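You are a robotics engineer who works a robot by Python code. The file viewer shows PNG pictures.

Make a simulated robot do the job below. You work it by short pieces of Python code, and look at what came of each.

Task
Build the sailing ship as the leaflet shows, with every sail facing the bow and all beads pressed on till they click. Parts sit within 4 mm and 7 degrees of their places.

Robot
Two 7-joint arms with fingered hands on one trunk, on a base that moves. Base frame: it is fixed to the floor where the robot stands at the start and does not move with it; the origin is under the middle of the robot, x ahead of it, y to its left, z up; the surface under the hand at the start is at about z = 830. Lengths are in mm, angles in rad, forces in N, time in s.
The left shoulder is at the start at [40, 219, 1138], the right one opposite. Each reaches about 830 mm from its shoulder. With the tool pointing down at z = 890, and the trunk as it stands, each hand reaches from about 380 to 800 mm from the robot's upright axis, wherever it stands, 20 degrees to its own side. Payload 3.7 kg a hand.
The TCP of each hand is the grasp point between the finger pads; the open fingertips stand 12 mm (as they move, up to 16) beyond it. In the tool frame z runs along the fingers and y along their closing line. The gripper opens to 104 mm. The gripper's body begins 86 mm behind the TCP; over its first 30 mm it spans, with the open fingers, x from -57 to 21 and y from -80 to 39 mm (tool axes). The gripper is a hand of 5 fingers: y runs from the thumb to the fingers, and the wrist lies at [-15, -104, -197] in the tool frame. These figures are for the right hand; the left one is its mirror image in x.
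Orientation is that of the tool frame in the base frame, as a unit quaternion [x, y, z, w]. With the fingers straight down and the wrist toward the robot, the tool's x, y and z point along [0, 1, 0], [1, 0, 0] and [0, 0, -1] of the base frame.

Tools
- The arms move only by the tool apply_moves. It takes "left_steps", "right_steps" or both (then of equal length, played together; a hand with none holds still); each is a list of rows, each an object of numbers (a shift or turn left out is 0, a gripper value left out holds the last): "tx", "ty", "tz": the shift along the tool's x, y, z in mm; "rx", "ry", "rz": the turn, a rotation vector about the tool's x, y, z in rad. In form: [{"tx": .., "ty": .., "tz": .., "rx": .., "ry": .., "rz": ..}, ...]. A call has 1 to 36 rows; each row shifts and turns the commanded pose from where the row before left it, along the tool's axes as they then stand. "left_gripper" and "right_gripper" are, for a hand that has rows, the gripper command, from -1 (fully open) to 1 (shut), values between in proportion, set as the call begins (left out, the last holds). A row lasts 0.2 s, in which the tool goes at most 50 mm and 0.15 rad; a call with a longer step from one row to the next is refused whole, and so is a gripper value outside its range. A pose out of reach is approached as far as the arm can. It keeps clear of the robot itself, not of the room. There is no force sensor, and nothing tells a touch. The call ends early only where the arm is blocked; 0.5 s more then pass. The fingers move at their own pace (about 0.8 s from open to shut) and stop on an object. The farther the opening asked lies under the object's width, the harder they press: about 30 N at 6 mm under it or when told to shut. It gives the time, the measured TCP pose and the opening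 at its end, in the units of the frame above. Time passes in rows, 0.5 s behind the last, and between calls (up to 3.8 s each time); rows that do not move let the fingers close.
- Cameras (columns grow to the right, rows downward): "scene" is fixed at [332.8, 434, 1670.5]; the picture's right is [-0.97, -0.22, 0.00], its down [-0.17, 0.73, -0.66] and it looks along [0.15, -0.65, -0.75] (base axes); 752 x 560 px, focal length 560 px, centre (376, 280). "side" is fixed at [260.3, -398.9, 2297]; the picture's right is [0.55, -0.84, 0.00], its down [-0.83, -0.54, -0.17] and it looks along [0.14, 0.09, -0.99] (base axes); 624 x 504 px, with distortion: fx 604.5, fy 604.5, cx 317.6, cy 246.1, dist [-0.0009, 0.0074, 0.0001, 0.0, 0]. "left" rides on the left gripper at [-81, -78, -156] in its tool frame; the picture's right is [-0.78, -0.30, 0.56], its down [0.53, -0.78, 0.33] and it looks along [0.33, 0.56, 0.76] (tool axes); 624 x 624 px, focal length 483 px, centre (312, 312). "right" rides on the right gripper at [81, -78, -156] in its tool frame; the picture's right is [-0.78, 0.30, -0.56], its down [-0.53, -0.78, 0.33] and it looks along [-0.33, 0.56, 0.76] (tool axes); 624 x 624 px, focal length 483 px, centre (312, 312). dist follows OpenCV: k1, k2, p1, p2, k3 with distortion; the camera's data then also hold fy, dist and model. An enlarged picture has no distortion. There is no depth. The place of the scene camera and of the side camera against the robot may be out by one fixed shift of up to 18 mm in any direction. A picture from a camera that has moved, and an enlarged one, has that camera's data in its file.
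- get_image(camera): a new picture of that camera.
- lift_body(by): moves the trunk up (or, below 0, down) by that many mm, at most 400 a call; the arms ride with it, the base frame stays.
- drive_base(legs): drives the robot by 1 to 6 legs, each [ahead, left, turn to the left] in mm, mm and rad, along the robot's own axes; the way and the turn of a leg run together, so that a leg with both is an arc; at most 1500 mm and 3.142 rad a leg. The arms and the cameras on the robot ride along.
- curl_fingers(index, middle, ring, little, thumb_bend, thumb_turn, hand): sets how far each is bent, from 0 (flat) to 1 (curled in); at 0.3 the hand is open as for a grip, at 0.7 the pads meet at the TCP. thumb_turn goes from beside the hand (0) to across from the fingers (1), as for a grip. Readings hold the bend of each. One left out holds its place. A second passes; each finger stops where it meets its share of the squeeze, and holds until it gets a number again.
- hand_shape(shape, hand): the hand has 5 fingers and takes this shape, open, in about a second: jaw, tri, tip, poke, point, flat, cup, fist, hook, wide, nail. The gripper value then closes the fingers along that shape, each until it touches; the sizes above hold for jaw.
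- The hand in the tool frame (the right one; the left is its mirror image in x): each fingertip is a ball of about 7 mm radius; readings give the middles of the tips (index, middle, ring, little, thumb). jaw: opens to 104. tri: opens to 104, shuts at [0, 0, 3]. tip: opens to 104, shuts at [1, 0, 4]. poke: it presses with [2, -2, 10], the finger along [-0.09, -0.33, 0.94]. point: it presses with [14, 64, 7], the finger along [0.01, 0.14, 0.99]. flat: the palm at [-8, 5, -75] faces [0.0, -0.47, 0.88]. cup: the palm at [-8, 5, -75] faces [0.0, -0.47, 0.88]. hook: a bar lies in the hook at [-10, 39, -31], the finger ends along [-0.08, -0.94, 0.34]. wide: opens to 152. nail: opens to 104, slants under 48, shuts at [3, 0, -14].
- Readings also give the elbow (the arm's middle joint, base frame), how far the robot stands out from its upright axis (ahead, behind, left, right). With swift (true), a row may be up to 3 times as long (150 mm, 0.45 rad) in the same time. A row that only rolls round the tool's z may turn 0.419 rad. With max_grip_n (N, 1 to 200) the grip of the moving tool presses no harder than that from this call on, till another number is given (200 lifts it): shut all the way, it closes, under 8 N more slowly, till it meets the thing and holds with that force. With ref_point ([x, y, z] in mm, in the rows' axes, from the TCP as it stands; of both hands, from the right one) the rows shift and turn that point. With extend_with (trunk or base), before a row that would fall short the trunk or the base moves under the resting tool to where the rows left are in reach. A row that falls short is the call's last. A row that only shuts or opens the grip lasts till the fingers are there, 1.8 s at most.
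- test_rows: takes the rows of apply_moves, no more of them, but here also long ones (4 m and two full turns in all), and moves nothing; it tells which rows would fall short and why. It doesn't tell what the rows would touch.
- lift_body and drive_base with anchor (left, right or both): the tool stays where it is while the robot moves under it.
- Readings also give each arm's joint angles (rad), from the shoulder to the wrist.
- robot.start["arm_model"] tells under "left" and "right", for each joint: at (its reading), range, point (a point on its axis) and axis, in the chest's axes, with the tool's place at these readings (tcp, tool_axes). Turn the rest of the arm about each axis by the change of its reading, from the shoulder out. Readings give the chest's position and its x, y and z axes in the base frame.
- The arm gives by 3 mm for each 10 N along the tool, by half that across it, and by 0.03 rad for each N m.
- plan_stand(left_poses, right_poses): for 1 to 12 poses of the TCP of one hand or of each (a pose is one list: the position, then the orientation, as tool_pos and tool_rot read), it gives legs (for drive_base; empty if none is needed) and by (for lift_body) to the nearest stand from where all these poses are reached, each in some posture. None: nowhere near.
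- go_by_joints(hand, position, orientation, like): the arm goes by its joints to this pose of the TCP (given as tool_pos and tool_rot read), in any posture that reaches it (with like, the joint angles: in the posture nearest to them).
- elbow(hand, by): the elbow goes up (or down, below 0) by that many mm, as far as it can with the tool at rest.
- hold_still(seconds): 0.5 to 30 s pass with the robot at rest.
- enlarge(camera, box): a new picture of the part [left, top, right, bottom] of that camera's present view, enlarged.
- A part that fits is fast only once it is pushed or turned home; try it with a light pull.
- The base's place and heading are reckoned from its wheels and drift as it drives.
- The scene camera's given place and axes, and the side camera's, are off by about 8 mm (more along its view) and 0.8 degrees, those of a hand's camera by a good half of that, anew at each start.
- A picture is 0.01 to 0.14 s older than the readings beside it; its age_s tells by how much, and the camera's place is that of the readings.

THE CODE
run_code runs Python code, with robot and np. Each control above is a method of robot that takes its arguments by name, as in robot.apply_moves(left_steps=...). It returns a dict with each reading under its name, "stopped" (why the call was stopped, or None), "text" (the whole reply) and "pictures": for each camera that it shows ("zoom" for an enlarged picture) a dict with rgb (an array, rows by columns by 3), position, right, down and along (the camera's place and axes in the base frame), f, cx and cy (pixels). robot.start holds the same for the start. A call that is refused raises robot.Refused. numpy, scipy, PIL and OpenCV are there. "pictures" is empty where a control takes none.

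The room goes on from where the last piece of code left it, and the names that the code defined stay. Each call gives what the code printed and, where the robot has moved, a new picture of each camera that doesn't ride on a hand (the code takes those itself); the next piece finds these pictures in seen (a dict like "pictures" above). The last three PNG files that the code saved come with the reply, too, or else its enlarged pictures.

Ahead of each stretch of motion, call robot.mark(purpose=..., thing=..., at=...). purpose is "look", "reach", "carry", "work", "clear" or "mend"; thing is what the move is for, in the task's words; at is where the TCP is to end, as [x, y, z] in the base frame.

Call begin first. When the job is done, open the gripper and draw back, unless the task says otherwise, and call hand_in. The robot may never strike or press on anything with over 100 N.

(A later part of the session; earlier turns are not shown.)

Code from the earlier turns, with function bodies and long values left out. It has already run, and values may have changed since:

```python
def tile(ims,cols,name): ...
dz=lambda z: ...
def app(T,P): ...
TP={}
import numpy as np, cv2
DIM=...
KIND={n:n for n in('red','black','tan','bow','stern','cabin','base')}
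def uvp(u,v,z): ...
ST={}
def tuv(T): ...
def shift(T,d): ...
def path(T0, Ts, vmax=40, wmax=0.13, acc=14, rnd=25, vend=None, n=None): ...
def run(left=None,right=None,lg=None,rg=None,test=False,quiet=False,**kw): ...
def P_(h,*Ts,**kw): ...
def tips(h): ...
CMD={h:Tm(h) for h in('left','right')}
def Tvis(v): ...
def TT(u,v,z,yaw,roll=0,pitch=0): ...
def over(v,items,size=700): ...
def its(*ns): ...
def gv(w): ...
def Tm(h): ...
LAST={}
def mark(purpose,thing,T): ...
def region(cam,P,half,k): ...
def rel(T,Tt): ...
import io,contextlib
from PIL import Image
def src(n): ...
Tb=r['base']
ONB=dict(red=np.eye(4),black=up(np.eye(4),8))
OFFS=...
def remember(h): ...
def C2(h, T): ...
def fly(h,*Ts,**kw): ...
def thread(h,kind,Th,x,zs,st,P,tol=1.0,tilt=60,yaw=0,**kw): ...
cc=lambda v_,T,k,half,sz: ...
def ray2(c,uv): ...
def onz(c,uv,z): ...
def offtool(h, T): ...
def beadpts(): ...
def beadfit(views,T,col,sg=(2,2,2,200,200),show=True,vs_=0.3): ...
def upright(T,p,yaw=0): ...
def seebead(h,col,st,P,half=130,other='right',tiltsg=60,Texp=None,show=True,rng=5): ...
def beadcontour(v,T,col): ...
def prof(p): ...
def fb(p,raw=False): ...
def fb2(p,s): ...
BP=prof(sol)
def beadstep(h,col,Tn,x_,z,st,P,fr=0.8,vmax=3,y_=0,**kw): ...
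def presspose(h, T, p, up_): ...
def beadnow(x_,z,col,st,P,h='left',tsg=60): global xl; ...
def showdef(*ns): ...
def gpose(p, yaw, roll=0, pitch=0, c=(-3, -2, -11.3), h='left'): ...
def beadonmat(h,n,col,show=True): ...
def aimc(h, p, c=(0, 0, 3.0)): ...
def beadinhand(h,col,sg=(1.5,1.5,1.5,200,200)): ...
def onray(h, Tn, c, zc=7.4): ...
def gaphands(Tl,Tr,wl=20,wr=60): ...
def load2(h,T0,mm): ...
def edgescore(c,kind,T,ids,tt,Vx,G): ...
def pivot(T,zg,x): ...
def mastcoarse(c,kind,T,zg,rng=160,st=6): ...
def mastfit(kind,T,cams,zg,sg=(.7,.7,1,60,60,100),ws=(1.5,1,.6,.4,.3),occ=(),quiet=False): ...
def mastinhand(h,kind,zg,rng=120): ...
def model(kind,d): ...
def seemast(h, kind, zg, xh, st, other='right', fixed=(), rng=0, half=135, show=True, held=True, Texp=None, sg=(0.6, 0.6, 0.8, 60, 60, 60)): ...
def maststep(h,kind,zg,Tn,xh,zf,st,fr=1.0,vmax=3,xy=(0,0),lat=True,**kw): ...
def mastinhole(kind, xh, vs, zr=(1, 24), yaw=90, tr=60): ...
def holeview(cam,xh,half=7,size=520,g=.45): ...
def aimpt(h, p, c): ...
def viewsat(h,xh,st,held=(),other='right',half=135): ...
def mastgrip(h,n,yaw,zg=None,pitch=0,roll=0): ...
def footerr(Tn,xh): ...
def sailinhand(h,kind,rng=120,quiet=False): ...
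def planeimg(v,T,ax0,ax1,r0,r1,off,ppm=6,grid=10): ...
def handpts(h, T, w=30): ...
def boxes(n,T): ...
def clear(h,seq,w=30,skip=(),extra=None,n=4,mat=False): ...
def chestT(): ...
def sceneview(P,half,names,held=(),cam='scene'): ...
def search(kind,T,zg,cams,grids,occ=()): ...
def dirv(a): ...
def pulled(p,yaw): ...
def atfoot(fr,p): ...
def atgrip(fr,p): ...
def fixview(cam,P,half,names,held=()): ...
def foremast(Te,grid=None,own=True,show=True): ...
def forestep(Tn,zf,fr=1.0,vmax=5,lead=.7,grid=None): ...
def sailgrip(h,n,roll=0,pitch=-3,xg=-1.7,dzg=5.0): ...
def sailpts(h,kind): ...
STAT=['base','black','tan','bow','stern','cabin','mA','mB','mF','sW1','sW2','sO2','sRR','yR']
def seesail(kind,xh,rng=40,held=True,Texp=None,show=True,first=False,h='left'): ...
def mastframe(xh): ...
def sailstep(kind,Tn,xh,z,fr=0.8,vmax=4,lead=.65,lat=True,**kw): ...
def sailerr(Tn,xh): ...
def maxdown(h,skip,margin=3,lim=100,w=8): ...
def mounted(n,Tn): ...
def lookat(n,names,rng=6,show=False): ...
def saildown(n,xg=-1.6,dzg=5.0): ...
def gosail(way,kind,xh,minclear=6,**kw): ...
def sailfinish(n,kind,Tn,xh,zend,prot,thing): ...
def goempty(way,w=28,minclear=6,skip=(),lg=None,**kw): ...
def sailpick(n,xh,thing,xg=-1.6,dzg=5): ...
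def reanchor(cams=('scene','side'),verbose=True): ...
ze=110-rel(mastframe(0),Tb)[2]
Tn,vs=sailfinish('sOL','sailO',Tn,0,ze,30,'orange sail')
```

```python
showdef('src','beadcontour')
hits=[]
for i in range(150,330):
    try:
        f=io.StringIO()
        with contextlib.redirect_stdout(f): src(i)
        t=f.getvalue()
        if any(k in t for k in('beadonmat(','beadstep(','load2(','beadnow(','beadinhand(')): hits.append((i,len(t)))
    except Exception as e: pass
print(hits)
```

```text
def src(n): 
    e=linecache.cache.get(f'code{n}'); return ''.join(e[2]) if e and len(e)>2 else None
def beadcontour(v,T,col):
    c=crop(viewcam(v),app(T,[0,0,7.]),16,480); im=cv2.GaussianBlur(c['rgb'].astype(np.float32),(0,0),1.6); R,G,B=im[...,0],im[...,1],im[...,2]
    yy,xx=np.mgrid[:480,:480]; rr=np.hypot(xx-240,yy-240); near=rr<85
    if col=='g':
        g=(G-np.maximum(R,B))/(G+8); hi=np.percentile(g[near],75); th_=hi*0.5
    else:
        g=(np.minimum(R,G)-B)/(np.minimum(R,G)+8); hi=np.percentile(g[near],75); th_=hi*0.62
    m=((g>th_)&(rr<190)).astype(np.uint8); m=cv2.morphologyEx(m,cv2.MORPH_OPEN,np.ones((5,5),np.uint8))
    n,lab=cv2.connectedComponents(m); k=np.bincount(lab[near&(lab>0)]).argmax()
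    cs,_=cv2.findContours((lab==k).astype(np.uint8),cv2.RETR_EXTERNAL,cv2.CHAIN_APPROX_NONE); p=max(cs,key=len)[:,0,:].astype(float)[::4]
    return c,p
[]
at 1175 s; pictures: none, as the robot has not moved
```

```python
hits=[]
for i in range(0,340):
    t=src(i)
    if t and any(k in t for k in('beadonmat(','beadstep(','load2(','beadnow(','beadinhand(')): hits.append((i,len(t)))
print(hits)
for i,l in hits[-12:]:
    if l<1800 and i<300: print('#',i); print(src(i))
```

```text
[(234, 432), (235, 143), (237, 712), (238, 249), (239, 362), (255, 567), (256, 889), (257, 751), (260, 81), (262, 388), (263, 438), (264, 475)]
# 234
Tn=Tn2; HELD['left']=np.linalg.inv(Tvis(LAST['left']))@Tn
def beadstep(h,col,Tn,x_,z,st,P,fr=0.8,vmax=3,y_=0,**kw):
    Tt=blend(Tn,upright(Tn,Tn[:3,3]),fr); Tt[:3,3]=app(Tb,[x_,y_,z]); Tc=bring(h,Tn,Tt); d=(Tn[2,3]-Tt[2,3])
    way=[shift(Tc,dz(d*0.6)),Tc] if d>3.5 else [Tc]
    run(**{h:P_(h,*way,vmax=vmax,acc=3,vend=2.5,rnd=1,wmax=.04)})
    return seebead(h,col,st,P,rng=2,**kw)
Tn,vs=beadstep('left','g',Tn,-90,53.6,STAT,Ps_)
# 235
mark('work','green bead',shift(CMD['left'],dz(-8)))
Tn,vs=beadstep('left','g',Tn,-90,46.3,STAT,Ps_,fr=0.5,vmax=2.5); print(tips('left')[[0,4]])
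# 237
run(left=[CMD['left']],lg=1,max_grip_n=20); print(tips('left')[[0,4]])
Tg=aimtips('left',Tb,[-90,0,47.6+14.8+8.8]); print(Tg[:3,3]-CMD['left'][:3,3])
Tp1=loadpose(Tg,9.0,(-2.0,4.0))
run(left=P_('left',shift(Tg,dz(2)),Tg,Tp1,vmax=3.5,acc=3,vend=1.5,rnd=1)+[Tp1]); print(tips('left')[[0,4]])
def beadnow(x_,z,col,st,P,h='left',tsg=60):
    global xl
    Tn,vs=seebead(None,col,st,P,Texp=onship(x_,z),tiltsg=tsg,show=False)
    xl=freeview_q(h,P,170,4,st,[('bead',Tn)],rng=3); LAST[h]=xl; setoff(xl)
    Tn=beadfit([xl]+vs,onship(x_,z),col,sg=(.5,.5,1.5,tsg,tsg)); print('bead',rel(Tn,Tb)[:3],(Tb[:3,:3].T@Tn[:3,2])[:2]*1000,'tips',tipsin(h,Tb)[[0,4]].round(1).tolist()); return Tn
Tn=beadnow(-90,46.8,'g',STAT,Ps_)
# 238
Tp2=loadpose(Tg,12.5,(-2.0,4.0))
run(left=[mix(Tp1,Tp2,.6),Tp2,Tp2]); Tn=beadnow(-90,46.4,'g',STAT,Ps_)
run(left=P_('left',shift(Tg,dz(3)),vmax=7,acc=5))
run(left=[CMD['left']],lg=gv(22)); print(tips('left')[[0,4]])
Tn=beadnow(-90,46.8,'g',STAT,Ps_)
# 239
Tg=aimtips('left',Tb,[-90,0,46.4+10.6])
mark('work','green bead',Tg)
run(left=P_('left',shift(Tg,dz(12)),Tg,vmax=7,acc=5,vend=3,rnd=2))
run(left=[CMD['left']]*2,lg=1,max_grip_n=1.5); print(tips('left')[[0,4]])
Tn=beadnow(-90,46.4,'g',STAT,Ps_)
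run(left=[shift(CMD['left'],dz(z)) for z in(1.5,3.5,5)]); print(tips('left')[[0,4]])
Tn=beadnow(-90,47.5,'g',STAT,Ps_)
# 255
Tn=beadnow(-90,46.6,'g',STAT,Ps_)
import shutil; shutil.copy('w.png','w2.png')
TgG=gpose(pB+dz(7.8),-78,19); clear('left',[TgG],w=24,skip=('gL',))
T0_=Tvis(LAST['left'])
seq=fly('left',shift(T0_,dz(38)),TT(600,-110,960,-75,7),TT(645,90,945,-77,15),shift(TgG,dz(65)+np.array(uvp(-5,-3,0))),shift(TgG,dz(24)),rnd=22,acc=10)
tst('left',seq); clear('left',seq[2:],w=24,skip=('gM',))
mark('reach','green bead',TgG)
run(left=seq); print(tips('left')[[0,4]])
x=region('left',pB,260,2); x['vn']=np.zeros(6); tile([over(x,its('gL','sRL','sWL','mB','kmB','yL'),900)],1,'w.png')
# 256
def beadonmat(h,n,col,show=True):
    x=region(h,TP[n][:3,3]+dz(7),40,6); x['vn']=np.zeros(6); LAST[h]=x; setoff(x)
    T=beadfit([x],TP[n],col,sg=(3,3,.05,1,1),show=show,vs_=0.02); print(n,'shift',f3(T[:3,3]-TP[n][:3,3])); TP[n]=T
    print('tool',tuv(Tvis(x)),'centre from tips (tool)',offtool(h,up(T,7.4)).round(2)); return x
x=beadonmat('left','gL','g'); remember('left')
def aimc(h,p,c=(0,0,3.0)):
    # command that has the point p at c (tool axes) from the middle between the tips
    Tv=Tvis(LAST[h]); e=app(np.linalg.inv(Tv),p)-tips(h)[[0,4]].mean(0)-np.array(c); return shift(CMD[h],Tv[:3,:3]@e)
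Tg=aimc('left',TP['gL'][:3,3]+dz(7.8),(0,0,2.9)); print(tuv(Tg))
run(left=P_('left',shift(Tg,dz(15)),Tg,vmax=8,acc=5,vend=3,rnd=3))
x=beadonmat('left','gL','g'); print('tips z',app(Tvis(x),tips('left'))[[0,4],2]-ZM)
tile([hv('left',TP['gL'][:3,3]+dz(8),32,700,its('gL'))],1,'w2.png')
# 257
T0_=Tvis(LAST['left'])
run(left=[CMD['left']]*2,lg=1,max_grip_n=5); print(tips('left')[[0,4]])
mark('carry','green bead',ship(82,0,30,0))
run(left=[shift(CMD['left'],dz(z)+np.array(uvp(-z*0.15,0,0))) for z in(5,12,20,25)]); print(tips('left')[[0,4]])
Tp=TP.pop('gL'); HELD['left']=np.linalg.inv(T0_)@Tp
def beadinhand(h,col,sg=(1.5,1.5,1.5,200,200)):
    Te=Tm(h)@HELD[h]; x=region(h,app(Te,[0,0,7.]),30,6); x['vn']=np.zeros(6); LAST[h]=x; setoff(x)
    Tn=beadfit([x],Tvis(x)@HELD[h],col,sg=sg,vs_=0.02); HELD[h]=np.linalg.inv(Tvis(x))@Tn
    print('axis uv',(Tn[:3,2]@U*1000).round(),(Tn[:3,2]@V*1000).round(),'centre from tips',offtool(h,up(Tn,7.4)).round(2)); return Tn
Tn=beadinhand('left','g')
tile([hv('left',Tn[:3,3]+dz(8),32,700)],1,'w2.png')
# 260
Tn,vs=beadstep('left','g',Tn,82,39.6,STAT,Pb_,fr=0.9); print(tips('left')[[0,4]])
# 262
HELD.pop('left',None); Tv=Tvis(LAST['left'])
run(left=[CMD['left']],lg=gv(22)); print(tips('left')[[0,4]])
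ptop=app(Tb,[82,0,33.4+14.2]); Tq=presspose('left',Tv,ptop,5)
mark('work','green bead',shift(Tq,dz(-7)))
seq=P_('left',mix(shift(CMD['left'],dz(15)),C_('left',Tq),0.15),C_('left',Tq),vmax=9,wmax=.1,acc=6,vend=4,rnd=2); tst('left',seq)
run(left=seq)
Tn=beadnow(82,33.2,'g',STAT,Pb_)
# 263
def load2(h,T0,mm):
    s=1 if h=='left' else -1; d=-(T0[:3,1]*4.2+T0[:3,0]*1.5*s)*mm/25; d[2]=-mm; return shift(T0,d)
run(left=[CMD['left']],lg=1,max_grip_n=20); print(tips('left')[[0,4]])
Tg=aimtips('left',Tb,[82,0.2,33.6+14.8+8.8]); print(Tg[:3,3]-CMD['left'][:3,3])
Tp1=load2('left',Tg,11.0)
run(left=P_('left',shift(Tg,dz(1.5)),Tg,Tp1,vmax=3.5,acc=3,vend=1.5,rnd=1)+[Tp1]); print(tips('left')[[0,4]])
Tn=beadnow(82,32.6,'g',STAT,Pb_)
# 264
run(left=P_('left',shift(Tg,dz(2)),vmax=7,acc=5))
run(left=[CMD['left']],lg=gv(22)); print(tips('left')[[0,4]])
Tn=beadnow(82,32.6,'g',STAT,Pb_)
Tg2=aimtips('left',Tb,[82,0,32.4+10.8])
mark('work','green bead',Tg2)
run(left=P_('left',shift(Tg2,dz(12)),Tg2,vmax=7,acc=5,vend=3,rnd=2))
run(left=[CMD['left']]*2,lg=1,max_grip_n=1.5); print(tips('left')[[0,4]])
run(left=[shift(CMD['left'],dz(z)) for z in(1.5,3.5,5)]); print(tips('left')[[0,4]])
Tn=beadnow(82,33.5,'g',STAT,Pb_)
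at 1175 s; pictures: none, as the robot has not moved
```

```python
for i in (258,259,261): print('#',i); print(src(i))
im=Image.open('leaf_rect.png'); print(im.size)
print(BP.shape, np.unique(np.c_[np.hypot(BP[:,0],BP[:,1]),BP[:,2]].round(2),axis=0))
print(DIM)
showdef('handpts','boxes')
```

```text
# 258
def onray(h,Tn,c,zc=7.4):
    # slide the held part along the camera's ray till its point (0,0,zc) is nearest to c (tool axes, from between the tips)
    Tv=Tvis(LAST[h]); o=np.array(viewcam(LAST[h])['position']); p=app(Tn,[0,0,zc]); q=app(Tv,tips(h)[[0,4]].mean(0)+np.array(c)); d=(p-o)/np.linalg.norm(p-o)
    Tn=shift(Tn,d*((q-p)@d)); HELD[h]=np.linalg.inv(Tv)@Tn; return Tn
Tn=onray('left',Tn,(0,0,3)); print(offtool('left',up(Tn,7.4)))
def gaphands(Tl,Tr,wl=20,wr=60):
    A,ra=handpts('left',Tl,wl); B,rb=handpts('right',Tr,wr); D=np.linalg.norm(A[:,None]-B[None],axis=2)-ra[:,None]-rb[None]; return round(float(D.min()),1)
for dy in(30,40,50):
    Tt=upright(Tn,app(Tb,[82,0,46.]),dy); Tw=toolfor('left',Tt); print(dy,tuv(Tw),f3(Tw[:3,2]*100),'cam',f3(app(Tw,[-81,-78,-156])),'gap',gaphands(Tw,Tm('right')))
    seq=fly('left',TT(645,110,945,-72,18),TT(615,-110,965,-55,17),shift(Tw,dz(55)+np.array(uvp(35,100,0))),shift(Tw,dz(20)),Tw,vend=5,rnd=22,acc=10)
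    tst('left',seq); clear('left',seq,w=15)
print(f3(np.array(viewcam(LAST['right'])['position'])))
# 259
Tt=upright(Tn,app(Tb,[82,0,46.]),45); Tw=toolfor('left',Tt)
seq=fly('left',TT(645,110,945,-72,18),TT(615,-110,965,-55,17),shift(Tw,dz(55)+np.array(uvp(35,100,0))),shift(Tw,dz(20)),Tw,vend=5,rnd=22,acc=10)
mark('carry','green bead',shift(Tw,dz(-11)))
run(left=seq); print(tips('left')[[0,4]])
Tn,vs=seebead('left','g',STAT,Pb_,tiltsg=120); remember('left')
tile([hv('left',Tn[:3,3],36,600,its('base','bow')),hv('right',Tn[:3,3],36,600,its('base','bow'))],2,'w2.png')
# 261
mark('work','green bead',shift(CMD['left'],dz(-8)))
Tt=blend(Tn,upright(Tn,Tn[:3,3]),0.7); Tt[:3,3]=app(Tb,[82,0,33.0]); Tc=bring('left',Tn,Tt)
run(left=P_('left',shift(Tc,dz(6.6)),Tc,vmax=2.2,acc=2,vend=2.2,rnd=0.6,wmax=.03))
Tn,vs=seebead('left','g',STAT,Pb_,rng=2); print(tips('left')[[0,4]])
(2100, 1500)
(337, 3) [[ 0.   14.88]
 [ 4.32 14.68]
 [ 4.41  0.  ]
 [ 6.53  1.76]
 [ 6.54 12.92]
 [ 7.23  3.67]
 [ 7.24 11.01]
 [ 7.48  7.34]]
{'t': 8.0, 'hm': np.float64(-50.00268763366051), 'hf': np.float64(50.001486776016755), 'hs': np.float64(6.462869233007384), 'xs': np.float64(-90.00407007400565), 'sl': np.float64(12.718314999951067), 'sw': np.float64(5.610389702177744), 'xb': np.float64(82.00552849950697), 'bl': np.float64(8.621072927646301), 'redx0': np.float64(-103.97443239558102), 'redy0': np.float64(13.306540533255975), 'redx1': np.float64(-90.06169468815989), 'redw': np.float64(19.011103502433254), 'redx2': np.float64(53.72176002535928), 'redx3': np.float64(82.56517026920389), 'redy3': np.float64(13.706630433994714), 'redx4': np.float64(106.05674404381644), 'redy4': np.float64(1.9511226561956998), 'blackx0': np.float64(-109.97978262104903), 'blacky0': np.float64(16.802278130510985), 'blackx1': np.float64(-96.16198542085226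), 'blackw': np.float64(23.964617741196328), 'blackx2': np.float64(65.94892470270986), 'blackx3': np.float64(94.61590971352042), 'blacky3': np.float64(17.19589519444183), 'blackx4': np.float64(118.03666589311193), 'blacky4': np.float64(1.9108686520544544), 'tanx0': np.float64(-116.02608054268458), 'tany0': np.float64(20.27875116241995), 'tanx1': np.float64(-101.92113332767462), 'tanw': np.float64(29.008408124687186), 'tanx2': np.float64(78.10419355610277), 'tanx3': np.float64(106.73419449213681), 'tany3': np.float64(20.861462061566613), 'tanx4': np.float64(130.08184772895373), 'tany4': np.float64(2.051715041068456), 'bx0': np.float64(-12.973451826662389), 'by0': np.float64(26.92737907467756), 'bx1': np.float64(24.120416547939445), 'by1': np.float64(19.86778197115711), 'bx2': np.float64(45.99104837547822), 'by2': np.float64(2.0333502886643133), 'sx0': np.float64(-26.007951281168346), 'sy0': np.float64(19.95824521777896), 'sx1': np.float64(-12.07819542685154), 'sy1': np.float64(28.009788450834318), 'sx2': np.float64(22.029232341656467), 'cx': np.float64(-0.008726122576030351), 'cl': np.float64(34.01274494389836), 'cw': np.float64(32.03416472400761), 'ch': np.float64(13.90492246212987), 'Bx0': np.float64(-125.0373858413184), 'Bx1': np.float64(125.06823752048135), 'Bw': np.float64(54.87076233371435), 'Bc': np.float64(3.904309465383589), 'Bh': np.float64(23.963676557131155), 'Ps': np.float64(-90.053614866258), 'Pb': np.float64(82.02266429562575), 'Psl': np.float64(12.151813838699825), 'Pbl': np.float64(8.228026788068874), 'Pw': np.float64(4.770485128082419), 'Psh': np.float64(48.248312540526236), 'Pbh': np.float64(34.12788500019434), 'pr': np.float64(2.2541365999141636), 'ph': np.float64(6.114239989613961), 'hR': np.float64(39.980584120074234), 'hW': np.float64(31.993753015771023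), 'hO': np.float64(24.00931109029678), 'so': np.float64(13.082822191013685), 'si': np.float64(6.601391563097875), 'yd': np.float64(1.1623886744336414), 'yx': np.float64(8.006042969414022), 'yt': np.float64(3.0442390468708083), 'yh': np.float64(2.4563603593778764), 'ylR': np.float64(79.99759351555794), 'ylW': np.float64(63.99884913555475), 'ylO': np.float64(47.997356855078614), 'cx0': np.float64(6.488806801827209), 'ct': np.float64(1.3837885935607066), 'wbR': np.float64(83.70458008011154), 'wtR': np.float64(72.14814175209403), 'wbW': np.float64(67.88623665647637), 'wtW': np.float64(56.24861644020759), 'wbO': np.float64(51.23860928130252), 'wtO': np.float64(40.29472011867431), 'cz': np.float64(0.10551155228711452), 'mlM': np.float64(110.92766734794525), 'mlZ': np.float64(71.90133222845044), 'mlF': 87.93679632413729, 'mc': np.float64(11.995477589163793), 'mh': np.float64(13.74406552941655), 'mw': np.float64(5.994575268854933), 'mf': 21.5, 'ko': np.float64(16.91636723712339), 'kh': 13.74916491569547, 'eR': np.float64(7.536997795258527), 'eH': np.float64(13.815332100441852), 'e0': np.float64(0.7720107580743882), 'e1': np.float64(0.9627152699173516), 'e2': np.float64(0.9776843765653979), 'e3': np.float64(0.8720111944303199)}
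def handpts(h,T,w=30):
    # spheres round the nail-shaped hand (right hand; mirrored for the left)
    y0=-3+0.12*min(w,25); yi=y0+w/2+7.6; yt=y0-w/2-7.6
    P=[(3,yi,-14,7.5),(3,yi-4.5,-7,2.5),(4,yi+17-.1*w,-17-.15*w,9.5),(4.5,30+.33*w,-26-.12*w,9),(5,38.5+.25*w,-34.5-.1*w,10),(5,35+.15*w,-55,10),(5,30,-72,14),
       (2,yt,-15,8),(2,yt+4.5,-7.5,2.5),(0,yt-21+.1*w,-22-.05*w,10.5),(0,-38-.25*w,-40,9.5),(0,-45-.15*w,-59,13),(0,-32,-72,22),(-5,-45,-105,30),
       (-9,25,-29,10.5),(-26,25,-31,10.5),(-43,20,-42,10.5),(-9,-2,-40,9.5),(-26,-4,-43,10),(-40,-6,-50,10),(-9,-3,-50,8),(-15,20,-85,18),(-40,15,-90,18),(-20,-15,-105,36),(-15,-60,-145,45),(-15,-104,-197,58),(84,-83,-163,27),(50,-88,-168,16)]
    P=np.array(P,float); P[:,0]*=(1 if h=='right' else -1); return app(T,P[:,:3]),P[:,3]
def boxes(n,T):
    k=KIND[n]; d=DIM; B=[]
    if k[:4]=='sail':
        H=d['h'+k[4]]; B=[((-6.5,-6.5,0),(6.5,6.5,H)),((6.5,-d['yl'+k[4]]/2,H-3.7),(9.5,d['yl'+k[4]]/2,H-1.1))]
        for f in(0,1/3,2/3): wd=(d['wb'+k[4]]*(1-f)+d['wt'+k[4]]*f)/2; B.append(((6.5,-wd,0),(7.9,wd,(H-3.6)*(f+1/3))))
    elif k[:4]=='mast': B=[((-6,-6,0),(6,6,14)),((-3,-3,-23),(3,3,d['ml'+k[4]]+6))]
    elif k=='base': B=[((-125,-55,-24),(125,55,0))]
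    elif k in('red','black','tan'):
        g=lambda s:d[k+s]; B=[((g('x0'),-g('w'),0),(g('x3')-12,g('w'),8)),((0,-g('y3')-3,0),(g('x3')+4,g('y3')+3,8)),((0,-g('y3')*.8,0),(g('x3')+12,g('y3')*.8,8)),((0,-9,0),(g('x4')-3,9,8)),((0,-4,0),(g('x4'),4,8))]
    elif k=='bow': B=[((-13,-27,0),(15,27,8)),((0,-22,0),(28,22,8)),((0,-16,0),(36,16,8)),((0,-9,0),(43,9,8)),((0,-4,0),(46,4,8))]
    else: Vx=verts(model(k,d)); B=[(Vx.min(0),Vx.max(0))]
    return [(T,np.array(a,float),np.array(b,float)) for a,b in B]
at 1175 s; pictures: none, as the robot has not moved
```

View /workdir/runs/start0/leaf_rect.png

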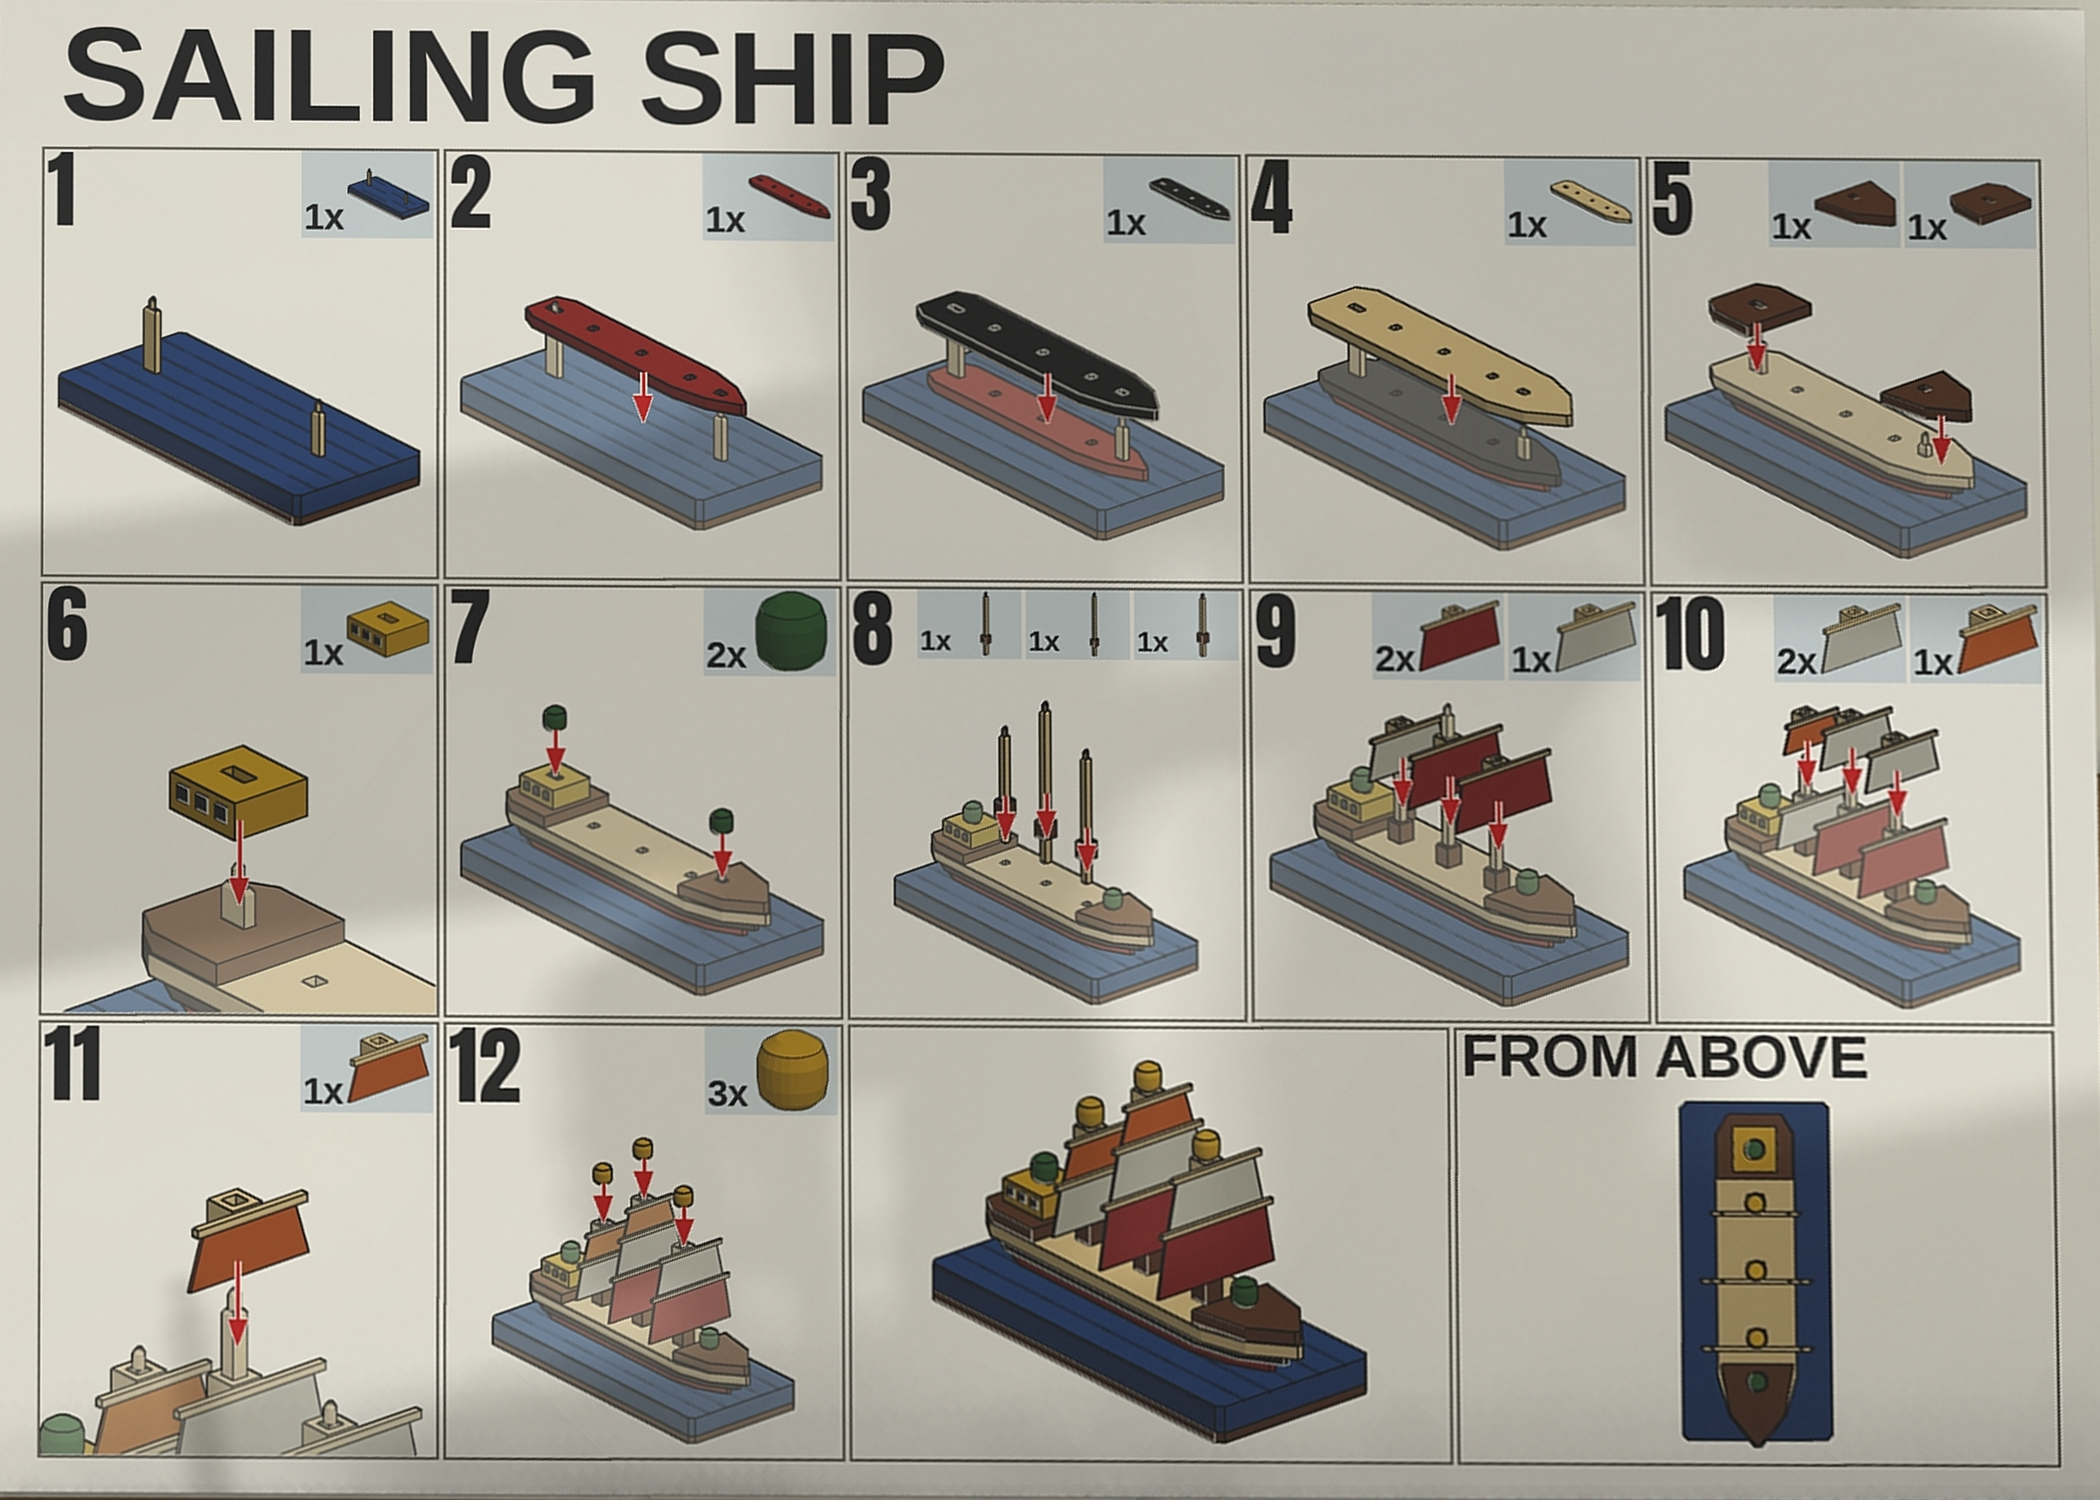

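```python
showdef('gpose','TT','C_','C2','remember','freeview','freeview_q','run','P_','mark','setoff')
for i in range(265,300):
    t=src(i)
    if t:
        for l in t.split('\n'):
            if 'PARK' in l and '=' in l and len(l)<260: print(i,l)
print(list(TP.keys()))
```

```text
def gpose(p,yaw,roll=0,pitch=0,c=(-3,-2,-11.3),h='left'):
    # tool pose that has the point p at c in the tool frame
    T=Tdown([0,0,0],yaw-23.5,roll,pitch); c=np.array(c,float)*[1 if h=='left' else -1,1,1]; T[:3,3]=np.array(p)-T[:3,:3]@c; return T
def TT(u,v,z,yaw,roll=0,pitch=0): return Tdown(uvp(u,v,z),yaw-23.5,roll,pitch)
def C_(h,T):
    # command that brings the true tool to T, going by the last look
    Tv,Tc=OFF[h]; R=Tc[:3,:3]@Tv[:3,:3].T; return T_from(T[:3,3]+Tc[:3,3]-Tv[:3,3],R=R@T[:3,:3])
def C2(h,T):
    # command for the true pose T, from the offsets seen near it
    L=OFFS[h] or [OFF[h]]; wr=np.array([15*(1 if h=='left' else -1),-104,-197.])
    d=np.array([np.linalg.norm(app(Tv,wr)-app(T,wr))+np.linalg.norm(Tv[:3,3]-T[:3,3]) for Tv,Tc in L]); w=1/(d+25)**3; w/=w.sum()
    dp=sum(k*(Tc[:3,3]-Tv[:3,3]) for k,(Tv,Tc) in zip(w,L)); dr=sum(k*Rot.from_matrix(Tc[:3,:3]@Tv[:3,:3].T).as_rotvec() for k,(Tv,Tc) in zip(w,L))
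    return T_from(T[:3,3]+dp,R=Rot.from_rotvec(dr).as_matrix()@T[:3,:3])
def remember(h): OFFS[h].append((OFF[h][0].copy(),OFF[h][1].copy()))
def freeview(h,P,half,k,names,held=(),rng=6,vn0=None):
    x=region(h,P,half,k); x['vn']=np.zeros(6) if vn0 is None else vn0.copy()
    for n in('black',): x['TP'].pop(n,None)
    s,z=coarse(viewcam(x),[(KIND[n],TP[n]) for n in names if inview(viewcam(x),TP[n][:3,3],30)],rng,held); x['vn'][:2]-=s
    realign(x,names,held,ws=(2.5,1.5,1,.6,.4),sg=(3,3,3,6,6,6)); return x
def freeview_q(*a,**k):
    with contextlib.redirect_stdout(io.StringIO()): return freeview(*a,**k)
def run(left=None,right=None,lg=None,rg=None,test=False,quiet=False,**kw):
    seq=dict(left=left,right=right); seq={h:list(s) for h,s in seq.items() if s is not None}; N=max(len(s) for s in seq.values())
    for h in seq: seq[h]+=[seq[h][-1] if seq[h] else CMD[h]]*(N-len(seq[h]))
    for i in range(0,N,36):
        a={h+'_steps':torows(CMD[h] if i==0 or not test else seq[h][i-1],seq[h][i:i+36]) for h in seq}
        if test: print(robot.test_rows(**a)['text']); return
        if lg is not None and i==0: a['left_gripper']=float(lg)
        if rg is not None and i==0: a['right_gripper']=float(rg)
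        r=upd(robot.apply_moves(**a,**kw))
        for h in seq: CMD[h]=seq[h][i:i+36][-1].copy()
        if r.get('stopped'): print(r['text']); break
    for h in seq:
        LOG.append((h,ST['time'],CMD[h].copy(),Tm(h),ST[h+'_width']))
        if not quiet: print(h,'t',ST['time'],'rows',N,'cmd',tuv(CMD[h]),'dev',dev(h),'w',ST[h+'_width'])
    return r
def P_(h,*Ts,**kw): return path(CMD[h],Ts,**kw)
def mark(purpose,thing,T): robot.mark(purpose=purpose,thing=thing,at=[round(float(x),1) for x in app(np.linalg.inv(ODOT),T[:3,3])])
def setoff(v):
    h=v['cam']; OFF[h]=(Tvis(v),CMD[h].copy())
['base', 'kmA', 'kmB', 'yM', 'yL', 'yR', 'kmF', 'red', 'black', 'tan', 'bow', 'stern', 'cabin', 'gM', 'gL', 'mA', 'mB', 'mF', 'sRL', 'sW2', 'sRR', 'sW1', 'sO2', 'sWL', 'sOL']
at 1175 s; pictures: none, as the robot has not moved
```

```python
ZB={50:110.4,0:134.4,-50:94.4}
own={50:('mF','sW2','sW1','sRR','sRL'),0:(),-50:()}
for n in TP:
    if KIND[n][:4]=='sail': print(n,KIND[n],rel(TP[n],Tb)[:3])
def ownof(xh): return [n for n in TP if abs(rel(TP[n],Tb)[0]-xh)<3 and abs(rel(TP[n],Tb)[1])<3 and KIND[n][:4] in('sail','mast')]
for h,xh in(('right',50),('left',50),('left',-50),('left',0)):
    print(h,xh,ownof(xh))
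    for yaw in(-75,-50,-30,-10,7,25,45,65):
        T=gpose(app(Tb,[xh,0,ZB[xh]+7.8]),yaw,0,0,h=h); print(yaw,end=' '); clear(h,[T],w=22,skip=ownof(xh),n=2)
```

```text
sRL sailR [50.44 -0.2  38.03]
sW2 sailW [-49.61  -0.18  38.01]
sRR sailR [ 0.45 -0.02 38.  ]
sW1 sailW [49.98 -0.04 78.18]
sO2 sailO [-49.61  -0.62  70.11]
sWL sailW [ 0.19 -0.15 78.17]
sOL sailO [  0.05  -0.26 110.22]
right 50 ['mF', 'sRL', 'sW1']
-75 clear [((-5.0, 0, 9), 'sOL'), ((0.1, 0, 10), 'mA')]
-50 clear [((1.5, 0, 9), 'sOL'), ((13.5, 0, 9), 'sWL')]
-30 clear [((11.7, 0, 9), 'sOL'), ((19.2, 0, 9), 'sWL')]
-10 clear [((24.1, 0, 9), 'sOL'), ((28.4, 0, 9), 'sWL')]
7 clear [((31.8, 0, 2), 'sOL'), ((34.3, 0, 2), 'sWL')]
25 clear [((20.9, 0, 2), 'sOL'), ((24.7, 0, 2), 'sWL')]
45 clear [((7.6, 0, 3), 'sOL'), ((16.3, 0, 2), 'sWL')]
65 clear [((-2.0, 0, 3), 'sOL'), ((10.6, 0, 4), 'mA')]
left 50 ['mF', 'sRL', 'sW1']
-75 clear [((-5.8, 0, 9), 'sOL'), ((-2.5, 0, 10), 'mA')]
-50 clear [((-1.8, 0, 9), 'sOL'), ((10.0, 0, 9), 'mA')]
-30 clear [((6.2, 0, 9), 'sOL'), ((16.0, 0, 9), 'sWL')]
-10 clear [((6.4, 0, 19), 'mA'), ((8.5, 0, 16), 'sOL')]
7 clear [((2.4, 0, 15), 'sOL'), ((5.4, 0, 19), 'mA')]
25 clear [((-3.8, 0, 15), 'sOL'), ((-2.8, 0, 16), 'mA')]
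45 clear [((-5.6, 0, 15), 'sOL'), ((-3.6, 0, 15), 'mA')]
65 clear [((-5.3, 0, 15), 'sOL'), ((0.6, 0, 15), 'mA')]
left -50 ['mB', 'sW2', 'sO2']
-75 clear [((-10.0, 0, 4), 'sOL'), ((-7.3, 0, 4), 'mA')]
-50 clear [((6.8, 0, 4), 'sOL'), ((8.8, 0, 2), 'sWL')]
-30 clear [((19.8, 0, 4), 'sOL'), ((20.9, 0, 2), 'sWL')]
-10 clear [((32.4, 0, 0), 'sWL'), ((32.8, 0, 0), 'sOL')]
7 clear [((37.2, 0, 12), 'sOL'), ((37.6, 0, 7), 'sWL')]
25 clear [((29.9, 0, 12), 'sOL'), ((30.8, 0, 12), 'mA')]
45 clear [((21.6, 0, 12), 'mA'), ((21.7, 0, 12), 'sOL')]
65 clear [((10.1, 0, 9), 'sOL'), ((10.5, 0, 9), 'sWL')]
left 0 ['mA', 'sRR', 'sWL', 'sOL']
-75 clear [((25.8, 0, 2), 'mF'), ((32.4, 0, 2), 'sW1')]
-50 clear [((30.9, 0, 2), 'mF'), ((35.4, 0, 2), 'sW1')]
-30 clear [((38.6, 0, 0), 'mF'), ((40.3, 0, 0), 'sW1')]
-10 clear [((44.5, 0, 0), 'mF'), ((45.3, 0, 0), 'sW1')]
7 clear [((49.2, 0, 7), 'mF'), ((49.9, 0, 0), 'sW1')]
25 clear [((44.7, 0, 7), 'mF'), ((45.9, 0, 7), 'sW1')]
45 clear [((39.8, 0, 7), 'mF'), ((41.7, 0, 7), 'sW1')]
65 clear [((33.6, 0, 9), 'mF'), ((38.0, 0, 9), 'sW1')]
at 1175 s; pictures: none, as the robot has not moved
```

```python
CAMT={'left':(np.array([-81,-78,-156.]),np.array([[-.78,-.30,.56],[.53,-.78,.33],[.33,.56,.76]])),'right':(np.array([81,-78,-156.]),np.array([[-.78,.30,-.56],[-.53,-.78,.33],[-.33,.56,.76]]))}
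def pixof(h,T,p):
    o,A=CAMT[h]; q=A@(app(np.linalg.inv(T),p)-o); return 312+483*q[:2]/q[2],np.linalg.norm(q),app(T,o)
def raygap(o,p,P,R):
    d=p-o; L=np.linalg.norm(d); d=d/L; t=np.clip((P-o)@d,1,L-9); return ((np.linalg.norm(P-(o+t[:,None]*d),axis=1)-R)*L/t).min()
def rayship(o,p,skip):
    s=p+(o-p)/np.linalg.norm(o-p)*np.arange(8,200,2.)[:,None]; m=1e9
    for k,T_ in TP.items():
        if k in skip or k not in ONB: continue
        for To,lo,hi in boxes(k,T_):
            q=app(np.linalg.inv(To),s); m=min(m,np.linalg.norm(np.maximum(np.maximum(lo-q,q-hi),0),axis=1).min())
    return m
def viewq(h,T,Tw,p,xh,wv=28,ship_=True):
    ho='left' if h=='right' else 'right'; px,d,o=pixof(h,T,p); _,_,o2=pixof(ho,Tw,p)
    a=np.degrees(np.arccos((p-o)@(p-o2)/np.linalg.norm(p-o)/np.linalg.norm(p-o2))); el=np.degrees(np.arcsin((o-p)[2]/d))
    P,R=handpts(h,T,wv); g1=raygap(o,p,P[:-2],R[:-2]); P,R=handpts(ho,Tw,15); g2=raygap(o,p,P[2:],R[2:]) 
    m=np.ones(len(P),bool); m[[0,1,7,8]]=False; g2=raygap(o,p,P[m],R[m])
    gh=gaphands(T,Tw,wv,22) if h=='left' else gaphands(Tw,T,22,wv)
    return dict(px=px.round(),d=round(d),ang=round(a),el=round(el),own=round(g1),oth=round(g2),ship=round(rayship(o,p,ownof(xh))) if ship_ else 99,gap=gh)
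pF=app(Tb,[50,0,118.]); TwF=gpose(pF,12,0,0,h='right')
res=[]
for u in(560,600,640,680):
  for v in(-140,-180,-220):
    for z in(950,990,1030):
      for yaw in(-40,-55,-70,-85):
        for roll in(0,12,24):
          for pitch in(-15,0,15):
            T=TT(u,v,z,yaw,roll,pitch); q=viewq('left',T,TwF,pF,50,ship_=False)
            if np.abs(q['px']-312).max()<235 and q['own']>35 and q['oth']>6 and q['gap']>45: res.append((q['d']/np.sin(np.radians(q['ang']))+abs(yaw)*1.2+abs(roll)*1.5+abs(pitch)*1.5,(u,v,z,yaw,roll,pitch),q))
res.sort(key=lambda r:r[0]); print(len(res))
for r in res[:14]: print(round(r[0]),r[1],viewq('left',TT(*r[1]),TwF,pF,50))
print(viewq('right',Tm('right'),gpose(app(Tb,[0,0,142.]),8),app(Tb,[0,0,142.]),0))
```

```text
64
534 (560, -220, 950, -85, 0, -15) {'px': array([306., 105.]), 'd': 304, 'ang': 48, 'el': 19, 'own': 92, 'oth': 24, 'ship': 0, 'gap': 105.8}
541 (560, -220, 950, -85, 12, -15) {'px': array([286., 101.]), 'd': 301, 'ang': 49, 'el': 16, 'own': 89, 'oth': 25, 'ship': 0, 'gap': 106.4}
544 (600, -220, 990, -70, 0, -15) {'px': array([480.,  84.]), 'd': 293, 'ang': 42, 'el': 29, 'own': 173, 'oth': 23, 'ship': 2, 'gap': 114.0}
548 (560, -220, 950, -85, 24, -15) {'px': array([265., 101.]), 'd': 301, 'ang': 51, 'el': 11, 'own': 84, 'oth': 25, 'ship': 0, 'gap': 107.9}
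555 (600, -220, 990, -85, 0, -15) {'px': array([401., 114.]), 'd': 315, 'ang': 47, 'el': 27, 'own': 130, 'oth': 22, 'ship': 0, 'gap': 110.4}
563 (560, -180, 950, -85, 0, -15) {'px': array([302.,  80.]), 'd': 341, 'ang': 51, 'el': 17, 'own': 118, 'oth': 24, 'ship': 0, 'gap': 145.6}
569 (600, -220, 990, -85, 12, -15) {'px': array([385.,  89.]), 'd': 307, 'ang': 46, 'el': 23, 'own': 130, 'oth': 23, 'ship': 0, 'gap': 106.9}
583 (640, -220, 1030, -85, 0, -15) {'px': array([491., 123.]), 'd': 335, 'ang': 47, 'el': 33, 'own': 188, 'oth': 21, 'ship': 8, 'gap': 132.1}
590 (600, -180, 990, -85, 0, -15) {'px': array([388.,  88.]), 'd': 351, 'ang': 49, 'el': 24, 'own': 151, 'oth': 22, 'ship': 0, 'gap': 148.9}
592 (560, -220, 990, -85, 0, -15) {'px': array([346., 155.]), 'd': 319, 'ang': 43, 'el': 26, 'own': 87, 'oth': 23, 'ship': 1, 'gap': 103.9}
595 (560, -220, 990, -70, 0, -15) {'px': array([411., 122.]), 'd': 301, 'ang': 38, 'el': 28, 'own': 127, 'oth': 23, 'ship': 6, 'gap': 105.0}
600 (560, -220, 990, -70, 12, -15) {'px': array([394.,  95.]), 'd': 293, 'ang': 38, 'el': 25, 'own': 126, 'oth': 23, 'ship': 4, 'gap': 101.3}
604 (560, -220, 990, -85, 12, -15) {'px': array([338., 141.]), 'd': 315, 'ang': 43, 'el': 23, 'own': 88, 'oth': 24, 'ship': 2, 'gap': 103.4}
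607 (560, -220, 990, -85, 24, -15) {'px': array([326., 130.]), 'd': 310, 'ang': 44, 'el': 18, 'own': 88, 'oth': 24, 'ship': 0, 'gap': 103.8}
{'px': array([304., 110.]), 'd': 440, 'ang': 38, 'el': 18, 'own': 136, 'oth': 23, 'ship': 40, 'gap': 165.2}
at 1175 s; pictures: none, as the robot has not moved
```

```python
res=[]
for u in(560,600,640,680):
  for v in(-170,-200,-230,-260):
    for z in(990,1020,1050,1080):
      for yaw in(-40,-55,-70,-85):
        for roll in(-12,0,12):
          for pitch in(-25,-15,0):
            T=TT(u,v,z,yaw,roll,pitch); px,d,o=pixof('left',T,pF)
            if np.abs(px-312).max()>235: continue
            q=viewq('left',T,TwF,pF,50,ship_=False)
            if q['own']>35 and q['oth']>6 and q['gap']>55: res.append((q['d']/np.sin(np.radians(q['ang']))+abs(yaw)*1.2+abs(roll)*1.5+abs(pitch)*1.5+(z-990)*.4,(u,v,z,yaw,roll,pitch),q))
res.sort(key=lambda r:r[0]); print(len(res)); k=0
for r in res:
    o=pixof('left',TT(*r[1]),pF)[2]
    if rayship(o,pF-dz(4),ownof(50))>=5:
        print(round(r[0]),r[1],viewq('left',TT(*r[1]),TwF,pF,50)); k+=1
        if k>12: break
```

```text
680
491 (640, -260, 990, -85, -12, 0) {'px': array([467.,  91.]), 'd': 280, 'ang': 49, 'el': 40, 'own': 157, 'oth': 19, 'ship': 16, 'gap': 89.1}
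496 (640, -260, 990, -85, 0, -15) {'px': array([486.,  98.]), 'd': 280, 'ang': 49, 'el': 30, 'own': 164, 'oth': 21, 'ship': 7, 'gap': 93.5}
514 (640, -260, 990, -85, -12, -15) {'px': array([497., 142.]), 'd': 293, 'ang': 52, 'el': 32, 'own': 161, 'oth': 20, 'ship': 10, 'gap': 98.8}
521 (680, -260, 1020, -85, -12, 0) {'px': array([546., 100.]), 'd': 311, 'ang': 53, 'el': 42, 'own': 214, 'oth': 17, 'ship': 20, 'gap': 126.1}
528 (600, -260, 990, -70, -12, 0) {'px': array([469., 127.]), 'd': 262, 'ang': 38, 'el': 44, 'own': 136, 'oth': 20, 'ship': 15, 'gap': 74.1}
529 (600, -260, 990, -85, 0, 0) {'px': array([385., 100.]), 'd': 263, 'ang': 38, 'el': 39, 'own': 108, 'oth': 21, 'ship': 11, 'gap': 62.3}
529 (600, -260, 990, -85, -12, 0) {'px': array([393., 127.]), 'd': 274, 'ang': 42, 'el': 41, 'own': 106, 'oth': 21, 'ship': 14, 'gap': 66.0}
535 (600, -230, 990, -70, -12, 0) {'px': array([462.,  85.]), 'd': 284, 'ang': 41, 'el': 39, 'own': 158, 'oth': 21, 'ship': 11, 'gap': 100.1}
538 (640, -260, 1020, -85, 0, 0) {'px': array([479.,  90.]), 'd': 284, 'ang': 42, 'el': 44, 'own': 165, 'oth': 20, 'ship': 17, 'gap': 89.7}
543 (600, -260, 990, -85, -12, -15) {'px': array([425., 173.]), 'd': 288, 'ang': 46, 'el': 33, 'own': 110, 'oth': 22, 'ship': 7, 'gap': 78.2}
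544 (640, -260, 1020, -85, -12, 0) {'px': array([474., 134.]), 'd': 301, 'ang': 47, 'el': 44, 'own': 155, 'oth': 19, 'ship': 19, 'gap': 96.0}
548 (640, -260, 1020, -85, 0, -15) {'px': array([508., 141.]), 'd': 296, 'ang': 46, 'el': 35, 'own': 169, 'oth': 21, 'ship': 10, 'gap': 98.8}
548 (600, -260, 990, -70, 0, 0) {'px': array([462.,  87.]), 'd': 246, 'ang': 32, 'el': 43, 'own': 136, 'oth': 21, 'ship': 14, 'gap': 68.2}
at 1175 s; pictures: none, as the robot has not moved
```

```python
WL=TT(612,-245,992,-76,-8,0); print(viewq('left',WL,TwF,pF,50))
TgR=gpose(TP['yR'][:3,3]+dz(7.8),30,0,0,h='right'); clear('right',[TgR],w=24,skip=('yR',))
Tl0=Tvis(LAST['left']); Tr0=Tvis(LAST['right']); print(tuv(Tl0),tuv(Tr0))
kw=dict(vmax=30,wmax=.13,acc=8,vend=5,rnd=14)
wl=[shift(Tl0,dz(36)),TT(560,-300,1015,-25,-3,0),WL]; wr=[shift(TgR,uvp(-8,-25,95)),shift(TgR,dz(24))]
sl=path(Tl0,wl,**kw); sr=path(Tr0,wr,**kw); print(len(sl),len(sr))
clear('left',sl[3:],w=28); clear('right',sr,w=28)
N=max(len(sl),len(sr)); pad=lambda s:list(s)+[s[-1]]*(N-len(s))
print('gap',min(gaphands(a,b,28,28) for a,b in zip(pad(sl),pad(sr))))
ql=P_('left',shift(CMD['left'],dz(36)),*[C2('left',T) for T in wl[1:]],**kw); qr=fly('right',*wr,**kw)
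run(left=ql,right=qr,test=True); print(len(OFFS['right']),[tuv(a).round() for a,b in OFFS['right']])
```

```text
{'px': array([455.,  86.]), 'd': 275, 'ang': 41, 'el': 40, 'own': 149, 'oth': 21, 'ship': 13, 'gap': 87.7}
clear [((32.8, 0, 4), 'base'), ((39.5, 0, 6), 'bow'), ((40.3, 0, 6), 'tan'), ((52.5, 0, 4), 'black')]
[ 520.74 -336.37  974.98    8.08] [ 504.32 -636.8  1013.34   78.6 ]
18 14
clear [((15.7, 0, 8), 'mA'), ((20.9, 0, 8), 'sOL'), ((44.7, 0, 8), 'sWL'), ((57.8, 2, 8), 'mB')]
clear [((13.5, 13, 8), 'yR'), ((39.9, 13, 2), 'base'), ((42.5, 13, 2), 'tan'), ((44.6, 13, 2), 'bow')]
gap 167.1
every row is in reach
left fingertips at the last pose, as now bent (base frame): [[457.0, -491.0, 1006.0], [477.0, -469.0, 1038.0], [494.0, -468.0, 1045.0], [506.0, -468.0, 1048.0], [465.0, -446.0, 1007.0]]
right fingertips at the last pose, as now bent (base frame): [[310.0, -698.0, 870.0], [286.0, -712.0, 904.0], [284.0, -728.0, 912.0], [285.0, -739.0, 919.0], [266.0, -703.0, 872.0]]
5 [array([ 442., -538.,  959.,   -0.]), array([ 530., -396.,  978.,    1.]), array([ 479., -503.,  866.,   16.]), array([ 495., -511.,  847.,   12.]), array([ 506., -638., 1013.,   79.])]
at 1175 s; pictures: scene, side
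```

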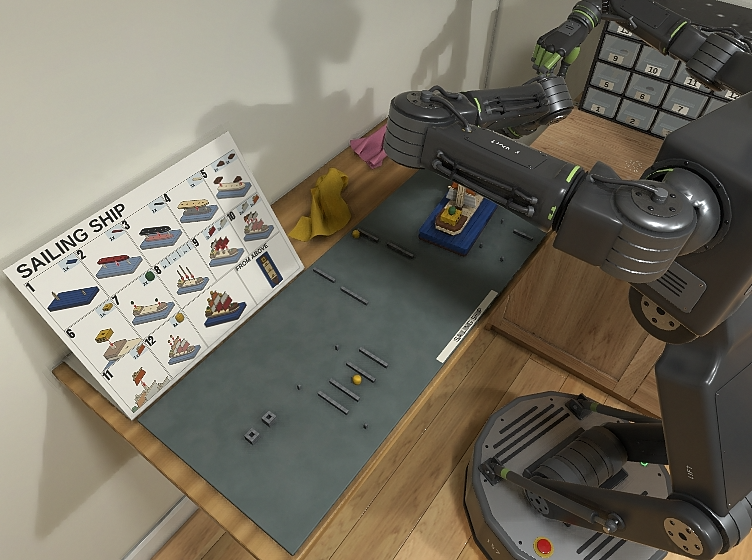

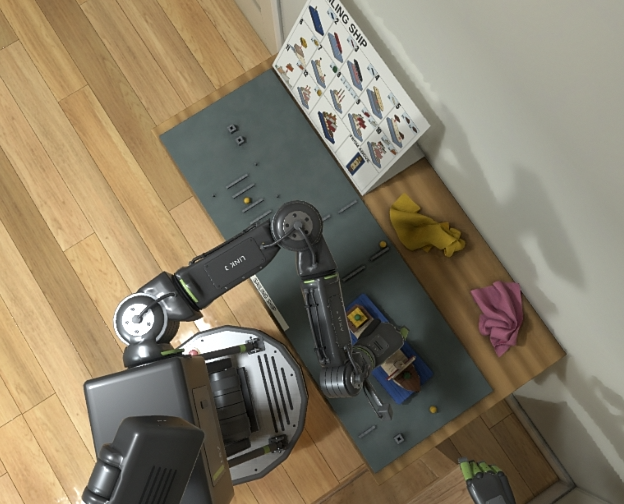

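```python
mark('reach','yellow bead',TgR)
run(left=ql,right=qr,rg=gv(23)); print(tips('right')[[0,4]],ST['right_joint angles'],ST['left_joint angles'])
if 'yR' in STAT: STAT.remove('yR')
x=beadonmat('right','yR','y'); remember('right')
x=region('right',TP['yR'][:3,3],260,2); x['vn']=np.zeros(6); tile([over(x,its('yR','base','bow','kmF','gL'),800)],1,'w2.png')
```

```text
left t 1179.6 rows 18 cmd [ 613.6  -247.08  991.36  -76.43] dev [-3.46 -0.03 -0.76  2.84  8.76  6.54] w 29.4
right t 1179.6 rows 18 cmd [ 545.78 -528.21  854.29   29.89] dev [-1.02 -0.63  1.71  1.59 -2.27  5.9 ] w 24.1
[[  2.4  20.2 -14.8]
 [  2.1 -20.3 -14.9]] [1.026, 0.611, -1.21, 1.447, 1.211, -0.895, -0.129] [1.548, 0.878, -1.597, 1.525, 1.939, -0.972, -0.424]
bead d [-2.84  1.9  -0.   -0.02  0.03 -0.08 -0.    0.  ] inliers [150] of [176]
yR shift [-3.4  0.6 -0. ]
tool [ 544.26 -527.28  856.42   30.24] centre from tips (tool) [ 0.4  -2.91 26.57]
at 1180 s; pictures: scene, side, w.png, w2.png
```

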